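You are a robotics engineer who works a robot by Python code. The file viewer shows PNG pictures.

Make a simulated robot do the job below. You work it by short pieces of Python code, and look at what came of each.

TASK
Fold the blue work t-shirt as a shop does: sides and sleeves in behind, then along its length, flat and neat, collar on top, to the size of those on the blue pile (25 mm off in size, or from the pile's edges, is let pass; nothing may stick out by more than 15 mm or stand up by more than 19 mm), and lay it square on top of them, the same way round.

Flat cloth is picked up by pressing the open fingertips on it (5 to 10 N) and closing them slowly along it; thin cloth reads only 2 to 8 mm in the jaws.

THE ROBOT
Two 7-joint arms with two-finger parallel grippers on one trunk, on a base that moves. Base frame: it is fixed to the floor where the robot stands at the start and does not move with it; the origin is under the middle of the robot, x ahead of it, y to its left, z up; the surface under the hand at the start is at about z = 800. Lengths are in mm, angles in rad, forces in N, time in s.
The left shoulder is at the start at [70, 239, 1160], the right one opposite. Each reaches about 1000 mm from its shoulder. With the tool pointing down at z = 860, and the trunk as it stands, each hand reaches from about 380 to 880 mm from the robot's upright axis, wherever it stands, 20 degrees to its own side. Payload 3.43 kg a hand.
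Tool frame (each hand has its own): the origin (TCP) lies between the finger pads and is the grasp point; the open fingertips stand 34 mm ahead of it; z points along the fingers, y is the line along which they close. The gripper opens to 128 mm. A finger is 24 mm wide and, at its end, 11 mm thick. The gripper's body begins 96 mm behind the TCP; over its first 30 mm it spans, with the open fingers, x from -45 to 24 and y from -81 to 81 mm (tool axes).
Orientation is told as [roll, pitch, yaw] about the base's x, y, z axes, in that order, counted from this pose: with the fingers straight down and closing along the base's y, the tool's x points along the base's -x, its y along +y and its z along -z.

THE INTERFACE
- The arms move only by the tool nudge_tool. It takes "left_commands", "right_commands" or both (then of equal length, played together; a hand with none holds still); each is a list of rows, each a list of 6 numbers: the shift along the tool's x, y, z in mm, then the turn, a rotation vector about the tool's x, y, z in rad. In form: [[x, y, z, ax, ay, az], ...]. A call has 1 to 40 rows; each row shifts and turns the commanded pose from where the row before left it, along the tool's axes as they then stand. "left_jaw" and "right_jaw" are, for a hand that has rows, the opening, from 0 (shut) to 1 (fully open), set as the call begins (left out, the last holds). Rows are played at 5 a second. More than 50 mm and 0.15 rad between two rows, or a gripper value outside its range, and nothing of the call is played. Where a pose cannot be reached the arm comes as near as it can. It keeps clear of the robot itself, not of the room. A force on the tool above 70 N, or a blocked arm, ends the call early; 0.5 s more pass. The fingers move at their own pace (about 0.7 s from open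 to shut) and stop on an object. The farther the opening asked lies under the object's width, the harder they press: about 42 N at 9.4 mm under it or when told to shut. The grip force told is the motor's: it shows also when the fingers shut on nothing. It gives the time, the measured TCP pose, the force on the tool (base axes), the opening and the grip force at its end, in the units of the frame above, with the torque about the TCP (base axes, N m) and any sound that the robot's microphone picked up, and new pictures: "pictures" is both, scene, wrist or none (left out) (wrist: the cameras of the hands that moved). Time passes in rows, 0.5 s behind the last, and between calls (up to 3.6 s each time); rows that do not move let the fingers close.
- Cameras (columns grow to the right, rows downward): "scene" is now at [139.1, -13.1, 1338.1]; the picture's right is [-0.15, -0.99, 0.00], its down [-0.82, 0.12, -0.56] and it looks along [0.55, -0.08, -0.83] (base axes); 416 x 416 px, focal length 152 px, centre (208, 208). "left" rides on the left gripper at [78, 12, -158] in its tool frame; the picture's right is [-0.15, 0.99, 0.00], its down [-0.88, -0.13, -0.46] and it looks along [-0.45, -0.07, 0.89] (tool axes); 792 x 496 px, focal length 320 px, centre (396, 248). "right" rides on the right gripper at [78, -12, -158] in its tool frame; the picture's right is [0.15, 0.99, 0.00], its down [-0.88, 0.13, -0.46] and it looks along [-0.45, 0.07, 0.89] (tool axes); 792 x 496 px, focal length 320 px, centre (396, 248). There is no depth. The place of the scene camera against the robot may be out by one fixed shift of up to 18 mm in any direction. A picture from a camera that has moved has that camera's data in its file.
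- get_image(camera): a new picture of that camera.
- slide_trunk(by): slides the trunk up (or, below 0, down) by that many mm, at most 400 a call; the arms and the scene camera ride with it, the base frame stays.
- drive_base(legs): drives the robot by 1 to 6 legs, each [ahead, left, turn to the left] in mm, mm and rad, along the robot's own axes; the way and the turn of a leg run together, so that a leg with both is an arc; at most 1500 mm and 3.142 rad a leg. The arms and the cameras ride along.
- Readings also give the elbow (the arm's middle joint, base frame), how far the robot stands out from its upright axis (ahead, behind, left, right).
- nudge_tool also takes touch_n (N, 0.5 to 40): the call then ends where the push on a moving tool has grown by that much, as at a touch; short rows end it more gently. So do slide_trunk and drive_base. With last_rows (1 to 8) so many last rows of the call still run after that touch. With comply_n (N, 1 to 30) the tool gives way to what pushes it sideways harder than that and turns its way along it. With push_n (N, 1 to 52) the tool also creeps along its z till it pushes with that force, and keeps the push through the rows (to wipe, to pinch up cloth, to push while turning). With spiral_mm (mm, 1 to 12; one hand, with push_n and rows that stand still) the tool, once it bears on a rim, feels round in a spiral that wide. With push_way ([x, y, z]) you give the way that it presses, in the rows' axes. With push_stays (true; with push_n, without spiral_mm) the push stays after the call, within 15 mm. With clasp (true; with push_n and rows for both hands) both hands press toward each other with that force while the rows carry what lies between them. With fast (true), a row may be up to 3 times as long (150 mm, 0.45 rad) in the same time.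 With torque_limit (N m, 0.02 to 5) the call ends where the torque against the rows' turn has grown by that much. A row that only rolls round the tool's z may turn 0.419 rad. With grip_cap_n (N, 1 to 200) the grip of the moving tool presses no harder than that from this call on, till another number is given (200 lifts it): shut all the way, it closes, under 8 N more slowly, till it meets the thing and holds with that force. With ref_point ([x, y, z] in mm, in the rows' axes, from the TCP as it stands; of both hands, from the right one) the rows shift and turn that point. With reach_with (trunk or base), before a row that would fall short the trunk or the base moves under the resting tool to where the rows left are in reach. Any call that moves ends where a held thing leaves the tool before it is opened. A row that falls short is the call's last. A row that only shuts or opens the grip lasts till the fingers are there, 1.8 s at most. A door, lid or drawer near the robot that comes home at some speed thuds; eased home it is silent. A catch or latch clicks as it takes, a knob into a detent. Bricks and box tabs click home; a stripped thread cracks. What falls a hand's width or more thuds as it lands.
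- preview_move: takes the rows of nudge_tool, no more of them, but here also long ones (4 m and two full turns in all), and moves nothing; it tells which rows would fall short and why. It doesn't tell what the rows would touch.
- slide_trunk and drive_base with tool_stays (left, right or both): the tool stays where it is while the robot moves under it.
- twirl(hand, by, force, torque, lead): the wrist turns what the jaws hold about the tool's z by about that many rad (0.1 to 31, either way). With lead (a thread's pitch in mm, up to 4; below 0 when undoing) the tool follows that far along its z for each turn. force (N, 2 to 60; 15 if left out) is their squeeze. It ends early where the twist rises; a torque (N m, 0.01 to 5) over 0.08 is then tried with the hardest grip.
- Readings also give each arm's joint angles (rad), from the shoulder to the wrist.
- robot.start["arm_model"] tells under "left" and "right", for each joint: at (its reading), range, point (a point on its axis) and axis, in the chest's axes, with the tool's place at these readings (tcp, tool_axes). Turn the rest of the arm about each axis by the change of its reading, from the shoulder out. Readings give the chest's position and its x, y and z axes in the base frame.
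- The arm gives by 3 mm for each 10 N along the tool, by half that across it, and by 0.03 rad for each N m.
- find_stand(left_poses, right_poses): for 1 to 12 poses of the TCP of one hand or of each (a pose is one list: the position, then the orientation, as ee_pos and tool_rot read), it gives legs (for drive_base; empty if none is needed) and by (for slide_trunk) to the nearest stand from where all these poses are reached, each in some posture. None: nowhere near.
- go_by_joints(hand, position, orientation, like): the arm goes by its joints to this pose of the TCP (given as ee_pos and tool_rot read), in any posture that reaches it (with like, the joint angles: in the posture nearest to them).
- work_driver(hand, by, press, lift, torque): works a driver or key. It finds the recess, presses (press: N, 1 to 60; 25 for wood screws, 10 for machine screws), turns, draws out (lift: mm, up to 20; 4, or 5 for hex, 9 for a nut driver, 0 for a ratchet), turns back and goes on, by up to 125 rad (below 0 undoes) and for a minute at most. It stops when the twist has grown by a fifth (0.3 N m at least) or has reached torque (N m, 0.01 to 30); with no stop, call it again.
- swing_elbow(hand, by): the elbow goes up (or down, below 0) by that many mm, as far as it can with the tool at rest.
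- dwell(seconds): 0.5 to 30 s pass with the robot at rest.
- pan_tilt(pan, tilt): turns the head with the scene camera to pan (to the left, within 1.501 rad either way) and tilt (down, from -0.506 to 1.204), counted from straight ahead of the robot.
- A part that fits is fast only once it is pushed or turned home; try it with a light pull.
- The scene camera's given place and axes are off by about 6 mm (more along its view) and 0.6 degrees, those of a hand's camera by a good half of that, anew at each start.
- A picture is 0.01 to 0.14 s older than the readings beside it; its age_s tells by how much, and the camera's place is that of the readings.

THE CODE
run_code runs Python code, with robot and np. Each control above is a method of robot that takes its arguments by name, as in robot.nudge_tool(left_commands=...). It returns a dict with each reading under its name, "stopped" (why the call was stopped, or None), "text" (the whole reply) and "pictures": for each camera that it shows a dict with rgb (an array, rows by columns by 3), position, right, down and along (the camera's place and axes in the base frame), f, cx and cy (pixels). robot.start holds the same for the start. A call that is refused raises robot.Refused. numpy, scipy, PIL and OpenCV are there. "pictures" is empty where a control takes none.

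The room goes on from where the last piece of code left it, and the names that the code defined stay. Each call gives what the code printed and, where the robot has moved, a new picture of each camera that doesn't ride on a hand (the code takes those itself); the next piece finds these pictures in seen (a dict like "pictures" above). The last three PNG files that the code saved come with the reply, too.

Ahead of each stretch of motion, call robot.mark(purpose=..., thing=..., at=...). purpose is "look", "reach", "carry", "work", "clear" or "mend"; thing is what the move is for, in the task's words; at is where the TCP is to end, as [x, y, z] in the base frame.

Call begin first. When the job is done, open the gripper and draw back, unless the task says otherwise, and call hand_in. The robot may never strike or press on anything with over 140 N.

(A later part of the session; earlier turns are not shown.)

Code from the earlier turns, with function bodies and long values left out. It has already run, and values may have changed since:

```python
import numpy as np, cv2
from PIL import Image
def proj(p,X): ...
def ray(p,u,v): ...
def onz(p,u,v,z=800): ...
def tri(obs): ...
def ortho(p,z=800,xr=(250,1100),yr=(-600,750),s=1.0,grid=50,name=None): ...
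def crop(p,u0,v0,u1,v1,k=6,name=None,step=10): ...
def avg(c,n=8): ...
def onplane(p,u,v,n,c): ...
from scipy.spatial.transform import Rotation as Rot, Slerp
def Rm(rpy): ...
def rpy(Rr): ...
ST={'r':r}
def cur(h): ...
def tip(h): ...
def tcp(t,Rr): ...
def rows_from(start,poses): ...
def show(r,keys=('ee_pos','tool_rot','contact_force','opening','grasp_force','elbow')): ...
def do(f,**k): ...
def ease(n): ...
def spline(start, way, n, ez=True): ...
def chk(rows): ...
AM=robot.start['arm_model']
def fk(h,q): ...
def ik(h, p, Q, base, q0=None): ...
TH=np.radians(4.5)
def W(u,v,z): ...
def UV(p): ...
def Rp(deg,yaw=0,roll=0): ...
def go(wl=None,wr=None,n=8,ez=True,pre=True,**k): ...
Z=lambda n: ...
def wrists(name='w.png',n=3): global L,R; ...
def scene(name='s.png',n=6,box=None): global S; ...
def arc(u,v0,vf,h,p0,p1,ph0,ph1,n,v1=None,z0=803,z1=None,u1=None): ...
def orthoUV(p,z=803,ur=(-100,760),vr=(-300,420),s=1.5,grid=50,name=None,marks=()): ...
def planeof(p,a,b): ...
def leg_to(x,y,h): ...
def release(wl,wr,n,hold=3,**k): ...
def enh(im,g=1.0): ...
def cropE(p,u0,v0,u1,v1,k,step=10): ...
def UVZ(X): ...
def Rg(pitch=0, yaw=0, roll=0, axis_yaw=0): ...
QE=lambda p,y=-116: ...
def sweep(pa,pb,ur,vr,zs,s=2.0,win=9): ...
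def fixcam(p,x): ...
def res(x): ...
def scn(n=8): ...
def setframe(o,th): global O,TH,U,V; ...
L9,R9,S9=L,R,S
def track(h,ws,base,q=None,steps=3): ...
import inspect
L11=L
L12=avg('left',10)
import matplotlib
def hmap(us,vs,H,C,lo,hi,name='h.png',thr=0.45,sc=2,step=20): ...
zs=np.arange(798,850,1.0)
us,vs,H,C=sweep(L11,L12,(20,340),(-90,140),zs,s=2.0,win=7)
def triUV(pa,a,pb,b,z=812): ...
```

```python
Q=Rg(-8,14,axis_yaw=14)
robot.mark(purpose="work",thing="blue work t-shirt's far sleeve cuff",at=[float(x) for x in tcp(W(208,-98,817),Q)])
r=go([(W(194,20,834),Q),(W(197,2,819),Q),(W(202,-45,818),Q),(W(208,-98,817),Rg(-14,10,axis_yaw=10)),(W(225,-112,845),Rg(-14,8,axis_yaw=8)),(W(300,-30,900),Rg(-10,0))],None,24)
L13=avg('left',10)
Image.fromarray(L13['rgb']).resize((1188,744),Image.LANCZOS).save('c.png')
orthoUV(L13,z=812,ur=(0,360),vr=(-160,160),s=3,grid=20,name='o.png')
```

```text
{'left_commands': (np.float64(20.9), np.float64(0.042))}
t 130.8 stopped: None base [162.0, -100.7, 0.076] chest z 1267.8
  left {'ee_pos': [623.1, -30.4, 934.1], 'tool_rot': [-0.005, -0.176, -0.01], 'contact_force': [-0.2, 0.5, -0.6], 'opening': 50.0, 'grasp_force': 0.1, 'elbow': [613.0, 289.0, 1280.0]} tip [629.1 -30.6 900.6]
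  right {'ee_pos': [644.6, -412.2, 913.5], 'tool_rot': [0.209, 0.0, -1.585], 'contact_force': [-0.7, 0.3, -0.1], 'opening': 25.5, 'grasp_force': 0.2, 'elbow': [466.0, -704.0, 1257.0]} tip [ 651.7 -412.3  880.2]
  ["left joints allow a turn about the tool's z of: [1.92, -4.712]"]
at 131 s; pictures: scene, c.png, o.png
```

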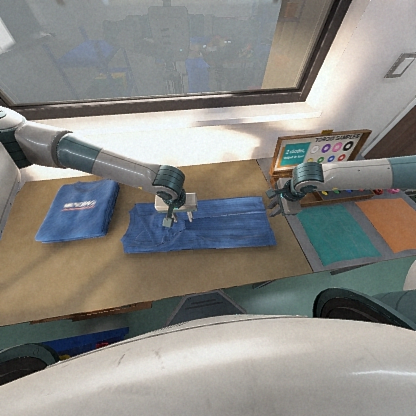

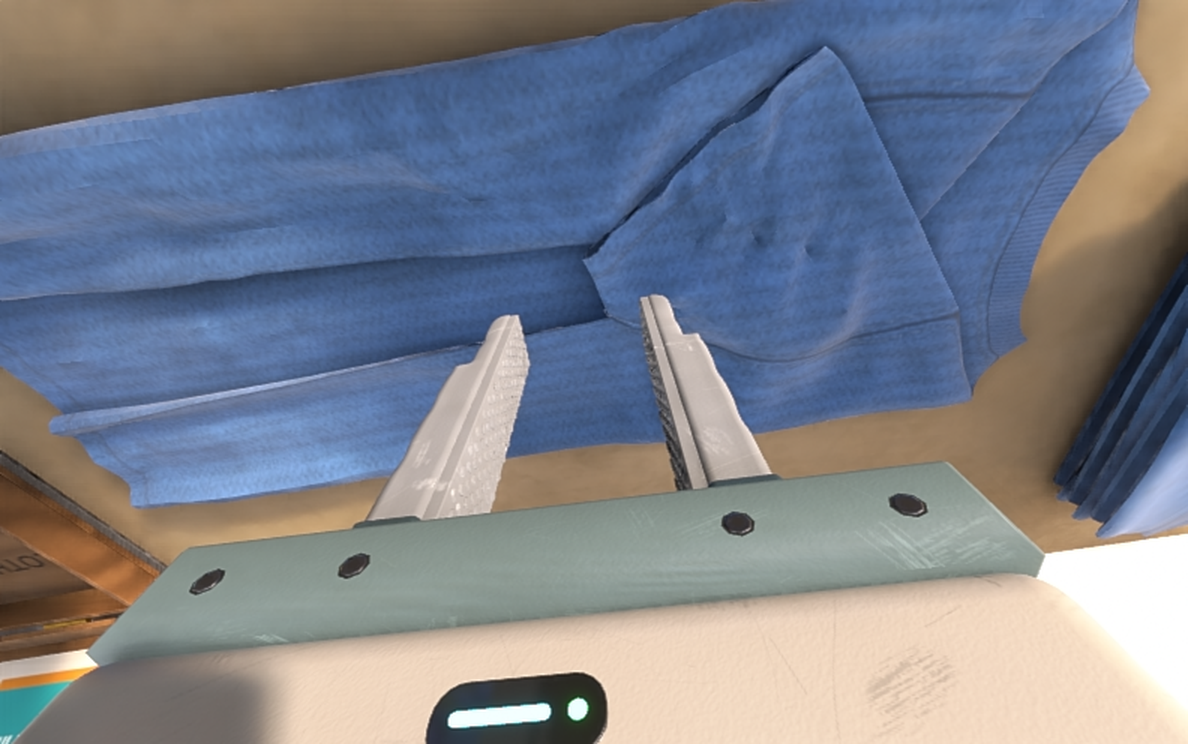

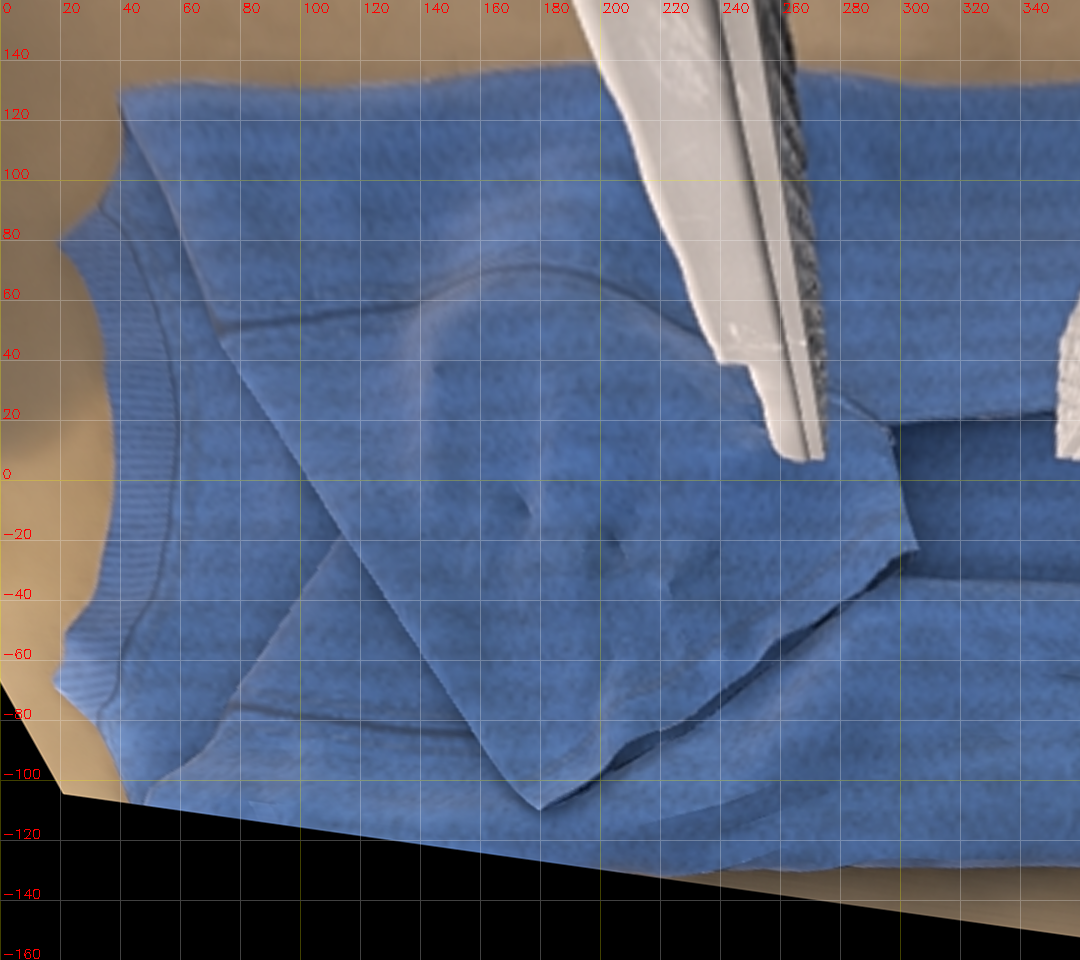

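```python
print(AM['left']['range'],AM['right']['range'])
for h in ('left','right'):
    print(h,np.round(fk(h,np.array(ST['r'][h+'_joint angles']))[2],0))
def chain(base,poses,q=None,show=True):
    out={}
    for h in ('left','right'):
        qq=np.array(ST['r'][h+'_joint angles']) if q is None else q[h]
        res=[]
        for t,Q in poses[h]:
            for i in range(3): qq,e,el=ik(h,tcp(t,Q),Q,base,qq)
            rg=np.array(AM[h]['range']);mg=np.minimum(qq-rg[:,0],rg[:,1]-qq)
            res.append((round(e),[int(x) for x in el],int(mg.argmin()),round(float(mg.min()),2)))
        out[h]=qq
        if show: print(' ',h,res)
    return out
vl,vr=112,-98
def foldposes(p=-15,roll=28):
    P={}
    for h,v in (('left',vl),('right',vr)):
        P[h]=[(W(680,v,860),Rg(p)),(W(680,v,802),Rg(p)),(W(560,v,950),Rg(p,0,0)),(W(360,v,1060),Rg(p,0,0)),(W(160,v,950),Rg(p,0,-roll/2)),(W(40,v,825),Rg(p,0,-roll)),(W(-10,v,825),Rg(p,0,-roll))]
    return P
print('z axis at roll -28:',Rg(-15,0,-28)[:,2])
for b in [(80,-200,0,1270),(80,-100,0,1270),(60,-100,0,1300),(100,-100,0,1330),(162,-100,0.076,1400),(162,-100,0.076,1350)]:
    print(b);chain(b,foldposes())
```

```text
[[-1.15192, 2.96706], [-0.40143, 2.56563], [-2.56563, 2.56563], [0.03491, 2.51327], [-2.86234, 2.86234], [-2.00713, 2.00713], [-3.00197, 3.00197]] [[-1.15192, 2.96706], [-0.40143, 2.56563], [-2.56563, 2.56563], [0.03491, 2.51327], [-2.86234, 2.86234], [-2.00713, 2.00713], [-3.00197, 3.00197]]
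left [[  65.  164.    0.]
 [  65.  240.    0.]
 [ 186.  283.    8.]
 [ 479.  354.   14.]
 [ 482.  248.  -26.]
 [ 419.   41.  -98.]
 [ 429.   39. -152.]]
right [[  65. -163.    1.]
 [  65. -239.    1.]
 [ 113. -358.    1.]
 [ 253. -625.  -10.]
 [ 319. -545.  -51.]
 [ 402. -342. -120.]
 [ 414. -344. -173.]]
z axis at roll -28: [ 0.22112132 -0.47300314 -0.85286188]
(80, -200, 0, 1270)
  left [(0, [547, -118, 1207], 1, 0.1), (0, [533, -133, 1169], 1, 0.06), (0, [582, 19, 1281], 1, 0.43), (0, [541, 206, 1348], 5, 0.64), (0, [433, 366, 1262], 6, 0.51), (42, [364, 381, 1117], 6, 0.05), (64, [353, 392, 1128], 6, 0.05)]
  right [(0, [495, -698, 1293], 3, 0.16), (0, [501, -689, 1248], 3, 0.25), (0, [547, -588, 1353], 3, 0.18), (0, [557, -405, 1413], 1, 0.4), (81, [538, -260, 1203], 1, 0.05), (225, [496, -260, 1083], 1, 0.05), (264, [496, -260, 1083], 1, 0.05)]
(80, -100, 0, 1270)
  left [(57, [528, -38, 1161], 1, 0.05), (64, [516, -38, 1125], 1, 0.05), (0, [560, 18, 1205], 1, 0.19), (0, [575, 217, 1255], 5, 0.32), (0, [469, 415, 1177], 5, 0.69), (1, [392, 452, 1097], 6, 0.05), (21, [378, 467, 1107], 6, 0.05)]
  right [(0, [405, -685, 1296], 3, 0.18), (0, [420, -675, 1259], 2, 0.21), (0, [489, -593, 1355], 3, 0.09), (0, [544, -400, 1438], 3, 0.34), (2, [537, -160, 1195], 1, 0.05), (146, [494, -160, 1080], 1, 0.05), (186, [496, -160, 1082], 1, 0.05)]
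(60, -100, 0, 1300)
  left [(67, [503, -38, 1175], 1, 0.05), (76, [490, -38, 1141], 1, 0.05), (0, [533, 5, 1220], 1, 0.16), (0, [555, 210, 1268], 5, 0.37), (0, [456, 402, 1193], 6, 0.65), (14, [388, 438, 1125], 6, 0.05), (34, [374, 454, 1135], 6, 0.05)]
  right [(0, [407, -669, 1320], 2, 0.17), (0, [420, -658, 1280], 2, 0.18), (0, [478, -583, 1374], 3, 0.17), (0, [531, -396, 1450], 3, 0.39), (0, [511, -160, 1199], 1, 0.05), (147, [466, -160, 1095], 1, 0.05), (186, [467, -160, 1096], 1, 0.05)]
(100, -100, 0, 1330)
  left [(57, [534, -38, 1179], 1, 0.05), (67, [518, -38, 1146], 1, 0.05), (0, [571, 23, 1218], 1, 0.2), (0, [589, 224, 1267], 5, 0.33), (0, [473, 420, 1204], 6, 0.73), (9, [400, 454, 1146], 6, 0.05), (29, [387, 469, 1157], 6, 0.05)]
  right [(0, [447, -669, 1331], 2, 0.1), (0, [459, -656, 1290], 2, 0.12), (0, [527, -576, 1381], 3, 0.08), (0, [580, -381, 1459], 3, 0.28), (3, [537, -160, 1187], 1, 0.05), (146, [481, -160, 1089], 1, 0.05), (186, [482, -160, 1091], 1, 0.05)]
(162, -100, 0.076, 1400)
  left [(74, [554, -8, 1183], 1, 0.05), (84, [533, -9, 1154], 1, 0.05), (0, [589, 29, 1219], 1, 0.14), (0, [613, 230, 1258], 5, 0.27), (0, [481, 427, 1214], 3, 0.7), (11, [425, 464, 1202], 6, 0.05), (31, [414, 478, 1215], 6, 0.05)]
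  right [(0, [510, -669, 1332], 4, 0.05), (0, [445, -686, 1250], 4, 0.05), (22, [538, -616, 1249], 3, 0.05), (0, [661, -374, 1272], 5, 0.11), (0, [599, -142, 1231], 1, 0.09), (127, [502, -135, 1111], 1, 0.05), (166, [505, -134, 1114], 1, 0.05)]
(162, -100, 0.076, 1350)
  left [(68, [572, -6, 1163], 1, 0.05), (75, [551, -8, 1129], 1, 0.05), (0, [603, 34, 1200], 1, 0.15), (0, [624, 229, 1243], 5, 0.23), (0, [489, 434, 1187], 3, 0.64), (0, [413, 473, 1155], 6, 0.05), (20, [403, 489, 1173], 6, 0.05)]
  right [(0, [499, -682, 1316], 2, 0.05), (0, [503, -673, 1271], 4, 0.05), (45, [592, -592, 1304], 3, 0.05), (0, [680, -358, 1386], 3, 0.09), (0, [623, -126, 1276], 1, 0.05), (125, [526, -133, 1085], 1, 0.05), (164, [530, -133, 1089], 1, 0.05)]
at 131 s; pictures: none, as the robot has not moved
```

```python
def armpts(h,q,base):
    B=Rot.from_euler('z',base[2]).as_matrix();o=np.array([base[0],base[1],base[3]])+B@[8,0,0]
    return [B@x+o for x in fk(h,q)[2]]
def rackd(q,base):
    P=armpts('left',q,base);seg=[(P[1],P[3]),(P[3],P[5])];d=1e9
    for a,b in seg:
        for t in np.linspace(0,1,25):
            x=a+(b-a)*t
            d=min(d,np.linalg.norm([max(x[0]-250,0),max(485-x[1],0),max(x[2]-1210,0)]))
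    return int(d)
def chain(base,poses,q=None,show=True):
    out={}
    for h in ('left','right'):
        qq=np.array(ST['r'][h+'_joint angles']) if q is None else q[h]
        res=[]
        for t,Q in poses[h]:
            for i in range(3): qq,e,el=ik(h,tcp(t,Q),Q,base,qq)
            rg=np.array(AM[h]['range']);mg=np.minimum(qq-rg[:,0],rg[:,1]-qq)
            res.append((round(e),[int(x) for x in el],int(mg.argmin()),round(float(mg.min()),2))+((rackd(qq,base),) if h=='left' else ()))
        out[h]=qq
        if show: print(' ',h,res)
    return out
P=foldposes()
A_=(80,-200,0,1270)
q=chain(A_,{h:P[h][:4] for h in P})
PC=np.array([765,472.]);PA=np.radians(4);PX=np.array([np.cos(PA),np.sin(PA)]);PY=np.array([-np.sin(PA),np.cos(PA)])
def PW(a,b,z): return np.r_[PC+a*PX+b*PY,z]
def QP(t): return Rg(-t,90+np.degrees(PA-TH),axis_yaw=np.degrees(PA-TH))
for B_ in [(165,5,0.25),(165,5,0.35),(130,30,0.3),(100,60,0.3),(180,-10,0.45)]:
    print(B_)
    q2=chain(B_+(1270,),{h:P[h][3:]+[(W(335,v,880),Rg(-15)),(W(335,v,802),Rg(-15))] for h,v in (('left',vl),('right',vr))},q)
    q3=chain(B_+(1400,),{h:[(W(250,v,1150),Rg(-15)),(PW(0,b*0.7,1200)+[-b*-0.7,-150,0],Rg(-15,45)),(PW(175,b,1170),QP(25)),(PW(30,b,1020),QP(30)),(PW(-135,b,870),QP(40))] for h,v,b in (('left',vl,105),('right',vr,-105))},q2)
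```

```text
left [(0, [547, -118, 1207], 1, 0.1, 448), (0, [533, -133, 1169], 1, 0.06, 448), (0, [582, 19, 1281], 1, 0.43, 448), (0, [541, 206, 1348], 5, 0.64, 385)]
  right [(0, [495, -698, 1293], 3, 0.16), (0, [501, -689, 1248], 3, 0.25), (0, [547, -588, 1353], 3, 0.18), (0, [557, -405, 1413], 1, 0.4)]
(165, 5, 0.25)
  left [(0, [597, 230, 1352], 1, 0.17, 237), (0, [549, 468, 1261], 3, 0.74, 172), (0, [460, 556, 1154], 6, 0.41, 104), (0, [440, 575, 1155], 6, 0.26, 89), (0, [602, 249, 1215], 1, 0.21, 235), (0, [593, 237, 1167], 1, 0.19, 236)]
  right [(74, [685, -354, 1374], 3, 0.05), (0, [701, -71, 1301], 5, 0.37), (0, [614, 55, 1155], 1, 0.05), (28, [595, 52, 1108], 1, 0.05), (44, [654, -339, 1075], 3, 0.05), (7, [616, -372, 1037], 3, 0.05)]
  left [(0, [596, 339, 1437], 1, 0.42, 290), (0, [471, 565, 1439], 5, 0.6, 234), (0, [481, 558, 1403], 5, 0.83, 221), (0, [333, 649, 1331], 4, 0.88, 144), (0, [185, 661, 1259], 4, 0.05, 4)]
  right [(20, [721, -211, 1346], 3, 0.05), (0, [703, -76, 1417], 5, 0.23), (98, [636, 28, 1511], 6, 0.05), (0, [633, 56, 1400], 1, 0.05), (0, [569, 43, 1186], 1, 0.05)]
(165, 5, 0.35)
  left [(0, [572, 221, 1348], 1, 0.05, 237), (0, [530, 458, 1257], 1, 0.62, 164), (0, [445, 541, 1142], 6, 0.34, 96), (0, [427, 559, 1143], 6, 0.2, 81), (0, [576, 241, 1210], 1, 0.1, 237), (0, [566, 228, 1162], 1, 0.07, 237)]
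  right [(93, [708, -343, 1361], 3, 0.05), (0, [722, -57, 1287], 5, 0.33), (0, [638, 76, 1184], 1, 0.13), (0, [604, 99, 1148], 1, 0.05), (63, [696, -317, 1113], 3, 0.05), (24, [653, -351, 1056], 3, 0.05)]
  left [(0, [573, 331, 1431], 1, 0.31, 288), (0, [463, 549, 1435], 5, 0.59, 230), (0, [484, 526, 1401], 3, 0.66, 223), (0, [327, 638, 1315], 4, 0.88, 129), (0, [165, 651, 1233], 4, 0.18, 0)]
  right [(39, [742, -187, 1351], 3, 0.05), (0, [726, -70, 1417], 5, 0.21), (84, [660, 34, 1518], 6, 0.05), (0, [636, 87, 1451], 1, 0.09), (0, [600, 93, 1256], 1, 0.05)]
(130, 30, 0.3)
  left [(8, [552, 225, 1314], 1, 0.05, 212), (0, [518, 455, 1221], 1, 0.6, 141), (0, [437, 538, 1117], 6, 0.34, 79), (0, [420, 558, 1120], 6, 0.22, 64), (0, [548, 232, 1189], 1, 0.07, 212), (0, [530, 219, 1130], 1, 0.05, 212)]
  right [(68, [635, -386, 1355], 3, 0.05), (0, [690, -84, 1290], 5, 0.33), (0, [614, 67, 1187], 1, 0.16), (0, [583, 104, 1179], 1, 0.05), (41, [653, -349, 1180], 3, 0.05), (5, [629, -362, 1126], 3, 0.05)]
  left [(0, [556, 323, 1385], 1, 0.28, 266), (0, [467, 546, 1395], 5, 0.46, 206), (0, [487, 518, 1386], 3, 0.55, 210), (0, [324, 644, 1279], 4, 0.79, 98), (0, [157, 663, 1207], 4, 0.19, 0)]
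  right [(24, [695, -241, 1401], 3, 0.05), (0, [687, -82, 1445], 5, 0.33), (100, [620, 42, 1519], 6, 0.05), (0, [602, 92, 1450], 1, 0.07), (0, [577, 97, 1276], 1, 0.05)]
(100, 60, 0.3)
  left [(40, [523, 255, 1311], 1, 0.05, 184), (0, [504, 445, 1224], 1, 0.5, 123), (0, [433, 533, 1117], 6, 0.32, 61), (0, [418, 555, 1118], 6, 0.2, 47), (26, [510, 251, 1162], 1, 0.05, 184), (32, [491, 245, 1107], 1, 0.05, 184)]
  right [(53, [572, -409, 1343], 3, 0.05), (0, [667, -100, 1288], 3, 0.33), (0, [605, 64, 1187], 1, 0.25), (0, [578, 104, 1182], 1, 0.14), (29, [601, -371, 1206], 3, 0.05), (0, [588, -372, 1156], 3, 0.07)]
  left [(0, [526, 304, 1358], 1, 0.16, 248), (0, [467, 530, 1368], 5, 0.37, 188), (0, [501, 462, 1408], 3, 0.14, 223), (116, [486, 480, 1326], 3, 0.05, 181), (208, [384, 541, 1177], 3, 0.05, 60)]
  right [(20, [651, -271, 1421], 3, 0.05), (0, [662, -86, 1458], 5, 0.39), (105, [597, 57, 1525], 6, 0.05), (0, [585, 103, 1458], 6, 0.05), (0, [560, 128, 1317], 1, 0.05)]
(180, -10, 0.45)
  left [(19, [567, 246, 1323], 1, 0.05, 254), (0, [512, 450, 1226], 1, 0.55, 164), (0, [426, 521, 1117], 6, 0.27, 98), (0, [410, 537, 1120], 6, 0.14, 84), (0, [551, 238, 1142], 1, 0.05, 248), (1, [526, 225, 1078], 1, 0.05, 250)]
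  right [(115, [754, -305, 1360], 3, 0.05), (0, [748, -32, 1281], 3, 0.28), (0, [662, 88, 1181], 1, 0.2), (0, [629, 119, 1178], 1, 0.09), (82, [743, -272, 1117], 3, 0.05), (41, [693, -320, 1045], 3, 0.05)]
  left [(0, [557, 311, 1319], 1, 0.2, 274), (0, [468, 509, 1339], 5, 0.28, 195), (0, [499, 474, 1376], 3, 0.45, 230), (0, [316, 586, 1220], 4, 0.69, 55), (0, [123, 591, 1156], 4, 0.4, 0)]
  right [(55, [774, -144, 1357], 3, 0.05), (0, [757, -59, 1420], 5, 0.2), (69, [693, 35, 1521], 6, 0.05), (0, [667, 90, 1457], 1, 0.18), (0, [614, 124, 1283], 1, 0.05)]
at 131 s; pictures: none, as the robot has not moved
```

```python
def _rot(ax,a):
    x,y,z=ax;c,s=np.cos(a),np.sin(a);C=1-c
    return np.array([[c+x*x*C,x*y*C-z*s,x*z*C+y*s],[y*x*C+z*s,c+y*y*C,y*z*C-x*s],[z*x*C-y*s,z*y*C+x*s,c+z*z*C]])
MM={h:dict(pt=np.array(AM[h]['point'],float),ax=np.array([np.array(a)/np.linalg.norm(a) for a in AM[h]['axis']]),at=np.array(AM[h]['at']),rg=np.array(AM[h]['range']),tcp=np.array(AM[h]['tcp'],float),ta=np.array(AM[h]['tool_axes']).T) for h in ('left','right')}
def fkj(h,q):
    m=MM[h];Rr=np.eye(3);t=np.zeros(3);P=np.zeros((7,3));A=np.zeros((7,3))
    for i in range(7):
        P[i]=Rr@m['pt'][i]+t;A[i]=Rr@m['ax'][i];Q=_rot(m['ax'][i],q[i]-m['at'][i])
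        t=t+Rr@(m['pt'][i]-Q@m['pt'][i]);Rr=Rr@Q
    p=Rr@m['tcp']+t
    return p,Rr@m['ta'],P,np.vstack([np.cross(A,p-P).T,300*A.T])
def rv(M):
    v=np.array([M[2,1]-M[1,2],M[0,2]-M[2,0],M[1,0]-M[0,1]])/2;s=np.linalg.norm(v);c=(np.trace(M)-1)/2
    return v if s<1e-9 else v*np.arctan2(s,c)/s
def ik2(h,p,Q,base,q,it=25,ns=0.15):
    m=MM[h];B=_rot((0,0,1),base[2]);o=np.array([base[0],base[1],base[3]])+B@[2,0,0]
    pl=B.T@(p-o);Ql=B.T@Q;q=q.copy();lo,hi=m['rg'][:,0]+.05,m['rg'][:,1]-.05
    for k in range(it):
        a,b,P,J=fkj(h,q);e=np.r_[pl-a,300*rv(Ql@b.T)];n=np.linalg.norm(e)
        if n>100: e*=100/n
        g=(m['at']-q)*ns*np.array([1,1,1,0,.3,.3,.1])+0.3*(np.maximum(0,lo+.3-q)-np.maximum(0,q-hi+.3))
        if k>it-5: g*=0
        w=np.ones(7)
        for _ in range(2):
            Jw=J*w;Ji=Jw.T@np.linalg.inv(Jw@Jw.T+100*np.eye(6));dq=Ji@e+(g*w-Ji@(Jw@(g*w)))
            bad=((q+dq<lo)&(q<=lo+1e-6))|((q+dq>hi)&(q>=hi-1e-6))
            if not bad.any(): break
            w[bad]=0
        q=np.clip(q+dq,lo,hi)
    a,b,P,J=fkj(h,q);e=np.linalg.norm(np.r_[pl-a,300*rv(Ql@b.T)])
    return q,e,P@B.T+o
print(MM['left']['at'],MM['right']['at'])
b=(162,-100.7,0.076,1268)
for h in ('left','right'):
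    q0=np.array(ST['r'][h+'_joint angles']);p,Q=cur(h)
    for ns in (0,0.15):
        q,e,P=ik2(h,p,Q,b,q0,it=60,ns=ns);print(h,ns,np.round(q,2),round(e,1),np.round(P[3]),ST['r'][h+'_elbow'],np.round(q0,2))
import time;t=time.time();ik2('left',*cur('left'),b,q0);print(time.time()-t)
```

```text
[ 1.94081  0.55536 -1.64567  1.5036  -1.26449  1.71077 -2.18253] [ 2.1656   0.97878 -1.66173  2.16159 -1.07163  1.71828 -1.93609]
left 0 [ 1.62  0.34 -1.95  2.17 -1.92  1.28 -1.32] 0.0 [ 615.  288. 1279.] [613.0, 289.0, 1280.0] [ 1.63  0.34 -1.95  2.18 -1.92  1.28 -1.31]
left 0.15 [ 1.54  0.36 -1.86  2.17 -1.94  1.37 -1.35] 0.0 [ 612.  298. 1250.] [613.0, 289.0, 1280.0] [ 1.63  0.34 -1.95  2.18 -1.92  1.28 -1.31]
right 0 [ 1.58  1.18 -2.    2.31 -2.08  1.2  -0.23] 0.0 [ 467. -703. 1257.] [466.0, -704.0, 1257.0] [ 1.58  1.19 -2.    2.33 -2.08  1.21 -0.22]
right 0.15 [ 1.61  1.17 -2.04  2.31 -2.08  1.19 -0.22] 0.0 [ 469. -702. 1262.] [466.0, -704.0, 1257.0] [ 1.58  1.19 -2.    2.33 -2.08  1.21 -0.22]
0.004311800003051758
at 131 s; pictures: none, as the robot has not moved
```

```python
def dense(ws,n=3):
    out=[ws[0]]
    for (a,A),(b,B) in zip(ws[:-1],ws[1:]):
        d=Rot.from_matrix(A.T@B).as_rotvec()
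        for k in range(1,n+1): out.append((a+(b-a)*k/n,A@Rot.from_rotvec(d*k/n).as_matrix()))
    return out
def rackP(P):
    X=np.vstack([np.linspace(P[1],P[3],12),np.linspace(P[3],P[5],8)])
    return np.linalg.norm(np.c_[np.maximum(X[:,0]-250,0),np.maximum(485-X[:,1],0),np.maximum(X[:,2]-1210,0)],axis=1).min()
def run(h,ws,base,q,it=14):
    E=0;mg=9;rk=999;mj=-1;log=[]
    for i,(t,Q) in enumerate(ws):
        b=base[i] if isinstance(base,list) else base
        q,e,P=ik2(h,tcp(t,Q),Q,b,q,it=40 if i==0 else it);E=max(E,e)
        m=np.minimum(q-MM[h]['rg'][:,0],MM[h]['rg'][:,1]-q)
        if m.min()<mg: mg=m.min();mj=m.argmin()
        if h=='left': rk=min(rk,rackP(P))
        log.append((round(e),[int(x) for x in P[3]],int(m.argmin()),round(float(m.min()),2)))
    return q,E,mg,mj,rk,log
def okbase(x,y): return np.hypot(x-356,y-295)>=345 and y<=160 and x<=190 and np.hypot(x-440,y+505)>=330
QL0=np.array(ST['r']['left_joint angles']);QR0=np.array(ST['r']['right_joint angles'])
def seed(h,flip):
    q=(QL0 if h=='left' else QR0).copy()
    q[6]={('left',0):-2.2,('left',1):0.7,('right',0):2.4,('right',1):-0.5}[(h,flip)]
    return q
FL=Rot.from_euler('z',np.pi).as_matrix()
def fl(Q,f): return Q@FL if f else Q
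res=[]
for x,y in [(185,-100),(185,-50),(185,-10),(165,5),(130,30),(100,60),(60,100),(140,-60),(100,0)]:
  for hd in (0.2,0.4,0.6):
    for cz in (1300,1400):
      for f in (0,1):
        o=[]
        for h,b in (('left',105),('right',-105)):
            ws=dense([(PW(175,b,1170),fl(QP(40),f)),(PW(30,b,1020),fl(QP(42),f)),(PW(-135,b,868),fl(QP(45),f)),(PW(-195,b,868),fl(QP(45),f))],2)
            q,E,mg,mj,rk,log=run(h,ws,(x,y,hd,cz),seed(h,f));o.append((round(E),round(mg,2),int(mj),int(rk)))
        res.append(((x,y,hd,cz,f),o))
for r_ in res:
    if r_[1][0][0]<3 and r_[1][1][0]<3: print(r_)
```

```text
((185, -50, 0.6, 1300, 1), [(0, np.float64(0.29), 3, 0), (0, np.float64(0.12), 1, 999)])
((185, -50, 0.6, 1400, 1), [(0, np.float64(0.29), 4, 0), (0, np.float64(0.12), 1, 999)])
((185, -10, 0.4, 1300, 1), [(0, np.float64(0.05), 4, 0), (0, np.float64(0.05), 1, 999)])
((185, -10, 0.4, 1400, 1), [(0, np.float64(0.05), 4, 0), (0, np.float64(0.05), 1, 999)])
((185, -10, 0.6, 1300, 1), [(0, np.float64(0.25), 4, 0), (0, np.float64(0.17), 1, 999)])
((185, -10, 0.6, 1400, 1), [(0, np.float64(0.15), 4, 0), (0, np.float64(0.18), 1, 999)])
((165, 5, 0.4, 1300, 1), [(0, np.float64(0.05), 4, 0), (0, np.float64(0.06), 1, 999)])
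((165, 5, 0.4, 1400, 1), [(0, np.float64(0.05), 4, 0), (0, np.float64(0.07), 1, 999)])
((165, 5, 0.6, 1300, 1), [(0, np.float64(0.23), 4, 0), (0, np.float64(0.2), 5, 999)])
((165, 5, 0.6, 1400, 1), [(0, np.float64(0.13), 4, 0), (0, np.float64(0.23), 1, 999)])
((130, 30, 0.4, 1300, 1), [(0, np.float64(0.05), 4, 0), (0, np.float64(0.16), 1, 999)])
((130, 30, 0.4, 1400, 1), [(0, np.float64(0.05), 4, 0), (0, np.float64(0.15), 1, 999)])
((100, 60, 0.4, 1300, 1), [(0, np.float64(0.05), 4, 0), (0, np.float64(0.25), 1, 999)])
((100, 60, 0.4, 1400, 1), [(0, np.float64(0.05), 4, 0), (0, np.float64(0.24), 1, 999)])
((60, 100, 0.4, 1300, 1), [(1, np.float64(0.06), 4, 0), (0, np.float64(0.28), 5, 999)])
((60, 100, 0.4, 1400, 1), [(0, np.float64(0.05), 4, 0), (0, np.float64(0.24), 4, 999)])
((100, 0, 0.4, 1300, 1), [(1, np.float64(0.14), 3, 0), (0, np.float64(0.07), 1, 999)])
((100, 0, 0.4, 1400, 1), [(0, np.float64(0.05), 4, 0), (0, np.float64(0.13), 1, 999)])
at 131 s; pictures: none, as the robot has not moved
```

```python
def swivel(h,t,Q,base,q0,N=60):
    p=tcp(t,Q);q,e,P=ik2(h,p,Q,base,q0,it=60);out=[]
    lo,hi=MM[h]['rg'][:,0]+.05,MM[h]['rg'][:,1]-.05
    for sg in (1,-1):
        qq=q.copy();prev=None
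        for k in range(N):
            J=fkj(h,qq)[3];n=np.linalg.svd(J)[2][-1]
            if prev is None: n=n*sg*np.sign(n[2])
            elif n@prev<0: n=-n
            prev=n;qn=qq+0.1*n
            if (qn<lo).any() or (qn>hi).any(): break
            qq,e,P=ik2(h,p,Q,base,qn,it=5,ns=0)
            if e>2: break
            out.append((sg*(k+1),P,qq.copy()))
    out.sort(key=lambda x:x[0]);return out
for base in [(165,5,0.6,1400),(165,5,0.6,1450),(185,-50,0.6,1400),(100,60,0.4,1420),(185,-100,0.75,1400)]:
  for tilt,a in ((45,-195),(35,-135)):
    for f in (1,):
        o=swivel('left',PW(a,105,868),fl(QP(tilt),f),base,seed('left',f))
        print(base,tilt,a,f)
        for k,P,q in o[::max(1,len(o)//6)]+o[-1:]: print('    ',k,np.round(P[3]),int(rackP(P)),np.round(q,2))
```

```text
(165, 5, 0.6, 1400) 45 -195 1
     -2 [  82.  628. 1213.] 0 [ 0.84  0.92 -1.53  1.76 -2.78  0.5   2.47]
     5 [  51.  592. 1155.] 0 [ 0.55  0.87 -1.1   1.76 -2.59  0.61  2.06]
     11 [  37.  540. 1096.] 0 [ 0.32  0.74 -0.71  1.76 -2.49  0.75  1.73]
     17 [  47.  463. 1034.] 0 [ 0.16  0.52 -0.34  1.76 -2.47  0.95  1.4 ]
     23 [ 95. 370. 991.] 12 [ 0.11  0.24 -0.    1.76 -2.53  1.17  1.07]
     29 [170. 290. 982.] 58 [ 0.15 -0.04  0.3   1.76 -2.66  1.35  0.76]
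     35 [231. 249. 996.] 84 [ 0.23 -0.21  0.51  1.76 -2.77  1.45  0.54]
     36 [238. 245. 999.] 87 [ 0.24 -0.23  0.54  1.76 -2.78  1.46  0.51]
(165, 5, 0.6, 1400) 35 -135 1
     -60 [ 243.  634. 1329.] 76 [ 1.43  0.64 -2.27  1.59 -2.64  0.39  2.88]
     -46 [ 243.  634. 1329.] 76 [ 1.43  0.64 -2.27  1.59 -2.64  0.39  2.88]
     -32 [ 243.  634. 1329.] 76 [ 1.43  0.64 -2.27  1.59 -2.64  0.39  2.88]
     -18 [ 243.  634. 1329.] 76 [ 1.42  0.64 -2.27  1.59 -2.63  0.39  2.87]
     -4 [ 202.  637. 1281.] 32 [ 1.25  0.72 -1.96  1.59 -2.44  0.51  2.48]
     11 [ 132.  564. 1120.] 0 [ 0.61  0.65 -0.91  1.59 -2.4   0.94  1.77]
     25 [ 187.  387. 1009.] 52 [ 0.32  0.15 -0.07  1.59 -2.7   1.35  1.13]
     28 [ 210.  356. 1005.] 79 [ 0.32  0.05  0.05  1.59 -2.78  1.4   1.01]
(165, 5, 0.6, 1450) 45 -195 1
     -2 [  80.  604. 1220.] 0 [ 0.69  0.85 -1.4   1.63 -2.78  0.44  2.36]
     5 [  53.  563. 1167.] 0 [ 0.44  0.79 -0.99  1.63 -2.57  0.55  1.92]
     11 [  42.  504. 1114.] 0 [ 0.25  0.64 -0.62  1.63 -2.47  0.7   1.56]
     17 [  59.  423. 1062.] 0 [ 0.12  0.41 -0.25  1.63 -2.46  0.9   1.22]
     23 [ 113.  334. 1032.] 29 [ 0.1   0.14  0.09  1.63 -2.54  1.11  0.89]
     29 [ 187.  268. 1034.] 70 [ 0.16 -0.11  0.39  1.63 -2.67  1.27  0.59]
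     35 [ 241.  238. 1050.] 88 [ 0.24 -0.26  0.61  1.63 -2.78  1.36  0.4 ]
     36 [ 249.  235. 1053.] 90 [ 0.25 -0.27  0.63  1.63 -2.79  1.36  0.37]
(165, 5, 0.6, 1450) 35 -135 1
     -60 [ 245.  623. 1335.] 80 [ 1.3   0.61 -2.21  1.47 -2.69  0.35  2.87]
     -46 [ 245.  623. 1335.] 80 [ 1.3   0.61 -2.21  1.47 -2.69  0.35  2.87]
     -32 [ 245.  623. 1335.] 80 [ 1.3   0.61 -2.21  1.47 -2.69  0.35  2.87]
     -18 [ 245.  623. 1334.] 79 [ 1.3   0.61 -2.21  1.47 -2.69  0.35  2.86]
     -4 [ 207.  622. 1294.] 40 [ 1.14  0.68 -1.91  1.47 -2.49  0.45  2.47]
     11 [ 136.  541. 1147.] 0 [ 0.55  0.59 -0.88  1.47 -2.42  0.86  1.69]
     25 [ 189.  369. 1054.] 65 [ 0.3   0.11 -0.03  1.47 -2.72  1.24  1.04]
     28 [ 211.  340. 1052.] 88 [ 0.3   0.02  0.1   1.47 -2.8   1.28  0.92]
(185, -50, 0.6, 1400) 45 -195 1
     -7 [ 100.  590. 1254.] 0 [ 1.01  0.98 -1.74  1.67 -2.79  0.33  2.56]
     1 [  74.  573. 1217.] 0 [ 0.79  0.98 -1.42  1.67 -2.53  0.4   2.17]
     8 [  50.  538. 1160.] 0 [ 0.5   0.91 -0.98  1.67 -2.35  0.55  1.79]
     15 [  44.  475. 1088.] 0 [ 0.26  0.73 -0.51  1.67 -2.3   0.77  1.44]
     22 [  82.  382. 1019.] 7 [ 0.15  0.43 -0.08  1.67 -2.37  1.06  1.11]
     29 [169. 289. 988.] 58 [ 0.19  0.09  0.3   1.67 -2.54  1.33  0.76]
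     36 [ 257.  237. 1002.] 92 [ 0.3  -0.14  0.61  1.67 -2.73  1.49  0.47]
     39 [ 282.  227. 1011.] 100 [ 0.35 -0.2   0.7   1.67 -2.79  1.52  0.38]
(185, -50, 0.6, 1400) 35 -135 1
     -60 [ 248.  587. 1344.] 86 [ 1.47  0.68 -2.37  1.51 -2.6   0.24  2.84]
     -45 [ 248.  587. 1344.] 86 [ 1.47  0.68 -2.37  1.51 -2.6   0.24  2.84]
     -30 [ 248.  587. 1344.] 86 [ 1.47  0.68 -2.37  1.51 -2.6   0.24  2.84]
     -15 [ 246.  588. 1342.] 84 [ 1.47  0.68 -2.35  1.51 -2.58  0.25  2.81]
     1 [ 170.  582. 1245.] 4 [ 1.06  0.82 -1.64  1.51 -2.2   0.54  2.03]
     16 [ 140.  476. 1085.] 0 [ 0.47  0.58 -0.56  1.51 -2.36  1.05  1.45]
     31 [ 251.  308. 1015.] 117 [ 0.38  0.02  0.24  1.51 -2.79  1.44  0.82]
     31 [ 251.  308. 1015.] 117 [ 0.38  0.02  0.24  1.51 -2.79  1.44  0.82]
(100, 60, 0.4, 1420) 45 -195 1
     1 [  56.  634. 1142.] 0 [ 0.32  0.85 -0.86  1.8  -2.79  0.7   2.21]
     5 [  39.  591. 1099.] 0 [ 0.17  0.73 -0.58  1.8  -2.7   0.77  1.94]
     9 [  35.  535. 1058.] 0 [ 0.07  0.57 -0.34  1.8  -2.65  0.87  1.67]
     13 [  46.  470. 1024.] 0 [ 0.02  0.39 -0.12  1.8  -2.63  0.99  1.42]
     17 [  73.  403. 1002.] 0 [ 0.02  0.2   0.08  1.8  -2.65  1.1   1.17]
     21 [114. 341. 995.] 27 [ 0.05  0.01  0.28  1.8  -2.7   1.21  0.94]
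     25 [ 158.  295. 1000.] 53 [ 0.11 -0.14  0.45  1.8  -2.76  1.29  0.75]
     28 [ 185.  273. 1008.] 68 [ 0.15 -0.22  0.55  1.8  -2.8   1.33  0.64]
(100, 60, 0.4, 1420) 35 -135 1
     -10 [ 245.  683. 1309.] 68 [ 1.27  0.77 -2.08  1.63 -2.7   0.55  2.9 ]
     -4 [ 226.  684. 1287.] 49 [ 1.17  0.8  -1.92  1.63 -2.64  0.59  2.75]
     3 [ 182.  673. 1226.] 0 [ 0.89  0.83 -1.48  1.63 -2.54  0.72  2.4 ]
     9 [ 150.  642. 1164.] 0 [ 0.62  0.77 -1.05  1.63 -2.53  0.86  2.12]
     15 [ 132.  585. 1099.] 0 [ 0.4   0.62 -0.64  1.63 -2.57  1.02  1.83]
     21 [ 137.  505. 1045.] 0 [ 0.28  0.39 -0.28  1.63 -2.66  1.18  1.53]
     27 [ 165.  424. 1019.] 22 [ 0.24  0.16  0.    1.63 -2.78  1.3   1.25]
     27 [ 165.  424. 1019.] 22 [ 0.24  0.16  0.    1.63 -2.78  1.3   1.25]
(185, -100, 0.75, 1400) 45 -195 1
     -17 [ 125.  533. 1288.] 0 [ 1.28  0.73 -2.1   1.42 -2.76  0.11  2.69]
     -9 [ 115.  531. 1277.] 0 [ 1.23  0.75 -2.01  1.42 -2.45  0.13  2.34]
     -1 [  86.  518. 1235.] 0 [ 1.05  0.78 -1.68  1.42 -2.08  0.27  1.79]
     8 [  57.  469. 1148.] 0 [ 0.68  0.73 -1.04  1.42 -2.05  0.58  1.4 ]
     16 [  73.  393. 1068.] 2 [ 0.43  0.51 -0.47  1.42 -2.19  0.89  1.11]
     24 [ 146.  302. 1018.] 48 [ 0.35  0.19  0.03  1.42 -2.44  1.21  0.79]
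     32 [ 239.  241. 1024.] 87 [ 0.43 -0.1   0.45  1.42 -2.71  1.41  0.46]
     35 [ 262.  231. 1032.] 94 [ 0.46 -0.16  0.55  1.42 -2.78  1.44  0.38]
(185, -100, 0.75, 1400) 35 -135 1
     -17 [ 257.  505. 1348.] 92 [ 1.5   0.41 -2.51  1.22 -0.87  0.05  1.23]
     -10 [ 242.  510. 1336.] 78 [ 1.46  0.45 -2.4   1.22 -1.33  0.11  1.61]
     -3 [ 197.  516. 1287.] 32 [ 1.3   0.56 -2.02  1.22 -1.67  0.33  1.67]
     5 [ 157.  495. 1205.] 0 [ 1.    0.6  -1.42  1.22 -1.93  0.64  1.52]
     12 [ 151.  449. 1134.] 5 [ 0.76  0.51 -0.9   1.22 -2.15  0.9   1.34]
     19 [ 179.  383. 1077.] 53 [ 0.59  0.31 -0.41  1.22 -2.4   1.14  1.1 ]
     26 [ 232.  317. 1054.] 105 [ 0.55  0.08  0.01  1.22 -2.68  1.31  0.84]
     29 [ 252.  299. 1054.] 121 [ 0.55  0.    0.13  1.22 -2.77  1.35  0.76]
at 131 s; pictures: none, as the robot has not moved
```

```python
def placeposes(b,f,t0,t1):
    return dense([(PW(175,b,1170),fl(QP(t0),f)),(PW(30,b,1020),fl(QP((t0+t1)/2),f)),(PW(-125,b,872),fl(QP(t1),f)),(PW(-185,b,872),fl(QP(t1),f))],2)
res=[]
for x,y in [(185,-100),(185,-50),(185,-10),(130,30),(140,-60),(100,0)]:
  for hd in (0.4,0.5,0.6,0.75):
    for cz in (1380,1450):
      for t0,t1 in ((40,20),(35,10)):
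        o=[]
        for h,b,f in (('left',105,0),('left',105,1),('right',-105,1)):
            q,E,mg,mj,rk,log=run(h,placeposes(b,f,t0,t1),(x,y,hd,cz),seed(h,f));o.append((round(E),round(float(mg),2),int(mj),int(rk),log[-1][1]))
        res.append(((x,y,hd,cz,t0,t1),o))
for r_ in res:
    if r_[1][2][0]<3 and r_[1][1][0]<3 and r_[1][1][3]>70: print(r_)
```

```text
((185, -50, 0.4, 1380, 35, 10), [(0, 0.58, 2, 91, [246, 612, 1320]), (0, 0.61, 2, 88, [244, 612, 1316]), (0, 0.05, 1, 999, [630, 47, 1256])])
((185, -50, 0.4, 1450, 40, 20), [(0, 0.58, 2, 92, [232, 607, 1349]), (0, 0.66, 2, 84, [225, 606, 1341]), (0, 0.05, 1, 999, [587, 51, 1260])])
((185, -50, 0.4, 1450, 35, 10), [(0, 0.56, 2, 123, [268, 599, 1353]), (0, 0.6, 2, 119, [265, 599, 1349]), (1, 0.05, 1, 999, [602, 48, 1276])])
((185, -50, 0.5, 1380, 35, 10), [(0, 0.51, 3, 81, [238, 602, 1310]), (0, 0.51, 3, 77, [236, 602, 1306]), (0, 0.22, 1, 999, [656, 58, 1263])])
((185, -50, 0.5, 1450, 40, 20), [(0, 0.61, 2, 79, [219, 597, 1336]), (0, 0.67, 3, 71, [212, 596, 1327]), (0, 0.15, 1, 999, [615, 66, 1270])])
((185, -50, 0.5, 1450, 35, 10), [(0, 0.48, 3, 111, [257, 588, 1341]), (0, 0.48, 3, 107, [254, 587, 1336]), (0, 0.19, 1, 999, [631, 58, 1282])])
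((185, -10, 0.4, 1380, 35, 10), [(0, 0.58, 2, 92, [254, 650, 1317]), (0, 0.62, 2, 87, [250, 650, 1312]), (0, 0.2, 1, 999, [658, 57, 1258])])
((185, -10, 0.4, 1450, 40, 20), [(0, 0.59, 2, 91, [237, 644, 1343]), (0, 0.63, 4, 82, [228, 643, 1333]), (0, 0.14, 1, 999, [618, 64, 1264])])
((185, -10, 0.4, 1450, 35, 10), [(0, 0.56, 2, 125, [274, 637, 1350]), (0, 0.62, 2, 118, [269, 637, 1343]), (0, 0.17, 1, 999, [633, 57, 1277])])
((185, -10, 0.5, 1380, 35, 10), [(0, 0.61, 2, 82, [245, 640, 1308]), (0, 0.65, 2, 75, [241, 640, 1302]), (0, 0.3, 1, 999, [681, 71, 1265])])
((185, -10, 0.5, 1450, 35, 10), [(0, 0.59, 2, 112, [262, 625, 1338]), (0, 0.64, 2, 104, [257, 625, 1332]), (0, 0.28, 1, 999, [659, 70, 1283])])
((185, -10, 0.6, 1450, 35, 10), [(0, 0.4, 3, 99, [251, 611, 1328]), (0, 0.4, 3, 93, [246, 610, 1321]), (0, 0.39, 1, 999, [682, 84, 1289])])
((130, 30, 0.4, 1380, 35, 10), [(0, 0.61, 2, 85, [255, 670, 1308]), (0, 0.65, 3, 79, [251, 670, 1301]), (0, 0.31, 1, 999, [637, 54, 1268])])
((130, 30, 0.4, 1450, 40, 20), [(0, 0.62, 2, 82, [234, 666, 1330]), (0, 0.64, 4, 71, [224, 666, 1318]), (0, 0.27, 1, 999, [603, 63, 1274])])
((130, 30, 0.4, 1450, 35, 10), [(0, 0.6, 2, 115, [270, 654, 1338]), (0, 0.63, 3, 107, [265, 654, 1331]), (0, 0.3, 1, 999, [615, 56, 1286])])
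((130, 30, 0.5, 1450, 35, 10), [(1, 0.14, 3, 102, [258, 641, 1328]), (1, 0.14, 3, 94, [253, 641, 1320]), (0, 0.41, 1, 999, [640, 67, 1292])])
at 131 s; pictures: none, as the robot has not moved
```

```python
def hemplace(v,f,p,roll): return dense([(W(230,v,985),fl(Rg(p,0,-roll/3),f)),(W(120,v,900),fl(Rg(p,0,-roll*.7),f)),(W(62,v,824),fl(Rg(p,0,-roll),f)),(W(0,v,824),fl(Rg(p,0,-roll),f)),(W(20,v,890),fl(Rg(p,0,-roll/2),f)),(W(335,v,880),fl(Rg(p),f)),(W(335,v,802),fl(Rg(p),f)),(W(150,v,1080),fl(Rg(p),f))],2)
def hempick(v,f,p): return dense([(W(675,v,870),fl(Rg(p),f)),(W(675,v,802),fl(Rg(p),f)),(W(580,v,915),fl(Rg(p),f)),(W(440,v,1020),fl(Rg(p),f))],2)
print('B')
for x,y in [(150,10),(110,40),(80,60),(40,60),(40,110),(100,0),(60,0),(0,60)]:
  for hd in (0.1,0.25,0.4):
    for cz in (1280,1360):
      for p in (-5,):
        o=[]
        for h,v in (('left',vl),('right',vr)):
            q,E,mg,mj,rk,log=run(h,hemplace(v,1,p,20),(x,y,hd,cz),seed(h,1));o.append((round(E),round(float(mg),2),int(mj),int(rk)))
        if o[0][0]<3 and o[1][0]<3: print((x,y,hd,cz,p),o)
print('A')
for x,y in [(162,-100),(160,-200),(120,-200),(80,-200),(120,-260),(80,-260),(120,-160)]:
  for hd in (-0.2,-0.1,0,0.1,0.25):
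    for cz in (1280,1360):
      for p in (-5,):
        o=[]
        for h,v in (('left',vl),('right',vr)):
            q,E,mg,mj,rk,log=run(h,hempick(v,1,p),(x,y,hd,cz),seed(h,1));o.append((round(E),round(float(mg),2),int(mj),int(rk)))
        if o[0][0]<3 and o[1][0]<3: print((x,y,hd,cz,p),o)
```

```text
B
(150, 10, 0.25, 1280, -5) [(0, 0.1, 1, 121), (2, 0.05, 3, 999)]
(150, 10, 0.25, 1360, -5) [(0, 0.05, 1, 152), (0, 0.05, 1, 999)]
A
(162, -100, -0.2, 1280, -5) [(0, 0.11, 1, 370), (0, 0.17, 3, 999)]
(160, -200, -0.2, 1280, -5) [(0, 0.39, 1, 454), (0, 0.22, 3, 999)]
(160, -200, -0.2, 1360, -5) [(0, 0.35, 1, 473), (0, 0.33, 3, 999)]
(160, -200, -0.1, 1280, -5) [(0, 0.26, 1, 443), (0, 0.15, 3, 999)]
(160, -200, -0.1, 1360, -5) [(0, 0.21, 1, 461), (0, 0.26, 3, 999)]
(160, -200, 0, 1280, -5) [(0, 0.12, 1, 433), (0, 0.08, 3, 999)]
(160, -200, 0, 1360, -5) [(0, 0.06, 1, 452), (0, 0.2, 3, 999)]
(120, -200, -0.2, 1280, -5) [(0, 0.37, 1, 446), (0, 0.33, 3, 999)]
(120, -200, -0.2, 1360, -5) [(0, 0.3, 1, 465), (0, 0.39, 1, 999)]
(120, -200, -0.1, 1280, -5) [(0, 0.22, 1, 437), (0, 0.26, 3, 999)]
(120, -200, -0.1, 1360, -5) [(0, 0.14, 1, 455), (0, 0.37, 3, 999)]
(120, -200, 0, 1280, -5) [(0, 0.05, 1, 429), (0, 0.19, 3, 999)]
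(80, -200, -0.2, 1280, -5) [(0, 0.31, 1, 441), (0, 0.4, 1, 999)]
(80, -200, -0.2, 1360, -5) [(0, 0.22, 1, 460), (0, 0.39, 1, 999)]
(80, -200, -0.1, 1280, -5) [(0, 0.13, 1, 434), (0, 0.38, 3, 999)]
(120, -260, -0.2, 1280, -5) [(0, 0.52, 1, 478), (0, 0.25, 1, 999)]
(120, -260, -0.2, 1360, -5) [(0, 0.47, 1, 496), (0, 0.25, 1, 999)]
(120, -260, -0.1, 1280, -5) [(0, 0.38, 1, 470), (0, 0.29, 3, 999)]
(120, -260, -0.1, 1360, -5) [(0, 0.32, 1, 487), (0, 0.34, 1, 999)]
(120, -260, 0, 1280, -5) [(0, 0.24, 1, 463), (0, 0.22, 3, 999)]
(120, -260, 0, 1360, -5) [(0, 0.17, 1, 480), (0, 0.33, 3, 999)]
(120, -260, 0.1, 1280, -5) [(0, 0.08, 1, 459), (0, 0.15, 3, 999)]
(80, -260, -0.2, 1280, -5) [(0, 0.48, 1, 471), (0, 0.26, 1, 999)]
(80, -260, -0.2, 1360, -5) [(0, 0.41, 1, 490), (0, 0.25, 1, 999)]
(80, -260, -0.1, 1280, -5) [(0, 0.33, 1, 466), (0, 0.36, 1, 999)]
(80, -260, -0.1, 1360, -5) [(0, 0.25, 1, 483), (0, 0.35, 1, 999)]
(80, -260, 0, 1280, -5) [(0, 0.16, 1, 462), (0, 0.33, 3, 999)]
(80, -260, 0, 1360, -5) [(2, 0.05, 1, 479), (0, 0.44, 3, 999)]
(120, -160, -0.2, 1280, -5) [(0, 0.25, 1, 419), (0, 0.32, 3, 999)]
(120, -160, -0.2, 1360, -5) [(0, 0.17, 1, 439), (0, 0.41, 3, 999)]
(120, -160, -0.1, 1280, -5) [(0, 0.08, 1, 409), (0, 0.25, 3, 999)]
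at 131 s; pictures: none, as the robot has not moved
```

```python
def hemplace(v,f,p,roll): return dense([(W(230,v,985),fl(Rg(p,0,-roll/3),f)),(W(120,v,900),fl(Rg(p,0,-roll*.7),f)),(W(62,v,820),fl(Rg(p,0,-roll),f)),(W(0,v,820),fl(Rg(p,0,-roll),f)),(W(20,v,890),fl(Rg(p,0,-roll/2),f)),(W(335,v,880),fl(Rg(p),f)),(W(335,v,802),fl(Rg(p),f)),(W(200,v,950),fl(Rg(p),f)),(W(60,v,1140),fl(Rg(p),f))],2)
out=[]
for x,y in [(170,0),(150,10),(130,20),(110,40),(130,-10)]:
  for hd in (0.15,0.2,0.25,0.3):
    for cz in (1280,1340,1400):
      for p in (0,5):
        o=[]
        for h,v in (('left',vl),('right',vr)):
            q,E,mg,mj,rk,log=run(h,hemplace(v,1,p,15),(x,y,hd,cz),seed(h,1),it=10);o.append((round(E),round(float(mg),2),int(mj),int(rk)))
        if o[0][0]<3 and o[1][0]<3: out.append((min(o[0][1],o[1][1]),(x,y,hd,cz,p),o))
for o in sorted(out,reverse=True)[:25]: print(o)
```

```text
(0.09, (150, 10, 0.2, 1280, 0), [(0, 0.13, 1, 140), (0, 0.09, 1, 999)])
(0.08, (170, 0, 0.25, 1340, 0), [(0, 0.08, 1, 166), (0, 0.1, 1, 999)])
(0.08, (150, 10, 0.2, 1280, 5), [(0, 0.08, 1, 149), (0, 0.09, 1, 999)])
(0.07, (170, 0, 0.25, 1280, 5), [(0, 0.07, 1, 155), (0, 0.12, 3, 999)])
(0.07, (150, 10, 0.2, 1340, 0), [(0, 0.08, 1, 162), (0, 0.07, 1, 999)])
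(0.06, (170, 0, 0.25, 1280, 0), [(0, 0.12, 1, 146), (0, 0.06, 3, 999)])
(0.06, (170, 0, 0.2, 1280, 5), [(0, 0.15, 1, 158), (0, 0.06, 1, 999)])
(0.06, (170, 0, 0.2, 1280, 0), [(0, 0.19, 1, 150), (0, 0.06, 1, 999)])
(0.06, (130, 20, 0.2, 1280, 0), [(0, 0.06, 1, 132), (0, 0.12, 1, 999)])
(0.06, (130, 20, 0.15, 1280, 5), [(0, 0.07, 1, 143), (0, 0.06, 1, 999)])
(0.06, (130, 20, 0.15, 1280, 0), [(0, 0.14, 1, 134), (0, 0.06, 1, 999)])
(0.06, (130, -10, 0.25, 1280, 0), [(0, 0.06, 1, 145), (0, 0.1, 1, 999)])
(0.05, (170, 0, 0.2, 1400, 0), [(0, 0.09, 1, 198), (0, 0.05, 1, 999)])
(0.05, (170, 0, 0.2, 1340, 5), [(0, 0.1, 1, 180), (0, 0.05, 1, 999)])
(0.05, (170, 0, 0.2, 1340, 0), [(0, 0.15, 1, 171), (0, 0.05, 1, 999)])
(0.05, (170, 0, 0.15, 1280, 5), [(0, 0.22, 1, 163), (1, 0.05, 1, 999)])
(0.05, (170, 0, 0.15, 1280, 0), [(0, 0.25, 1, 154), (2, 0.05, 1, 999)])
(0.05, (150, 10, 0.25, 1280, 0), [(0, 0.05, 1, 138), (0, 0.1, 3, 999)])
(0.05, (150, 10, 0.15, 1340, 5), [(0, 0.1, 1, 175), (0, 0.05, 1, 999)])
(0.05, (150, 10, 0.15, 1340, 0), [(0, 0.16, 1, 167), (0, 0.05, 1, 999)])
(0.05, (150, 10, 0.15, 1280, 5), [(0, 0.15, 1, 153), (0, 0.05, 1, 999)])
(0.05, (150, 10, 0.15, 1280, 0), [(0, 0.2, 1, 144), (0, 0.05, 1, 999)])
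(0.05, (130, 20, 0.15, 1340, 0), [(0, 0.08, 1, 157), (0, 0.05, 1, 999)])
(0.05, (130, -10, 0.2, 1340, 0), [(0, 0.09, 1, 167), (0, 0.05, 1, 999)])
(0.05, (130, -10, 0.2, 1280, 5), [(0, 0.08, 1, 159), (0, 0.05, 1, 999)])
at 131 s; pictures: none, as the robot has not moved
```

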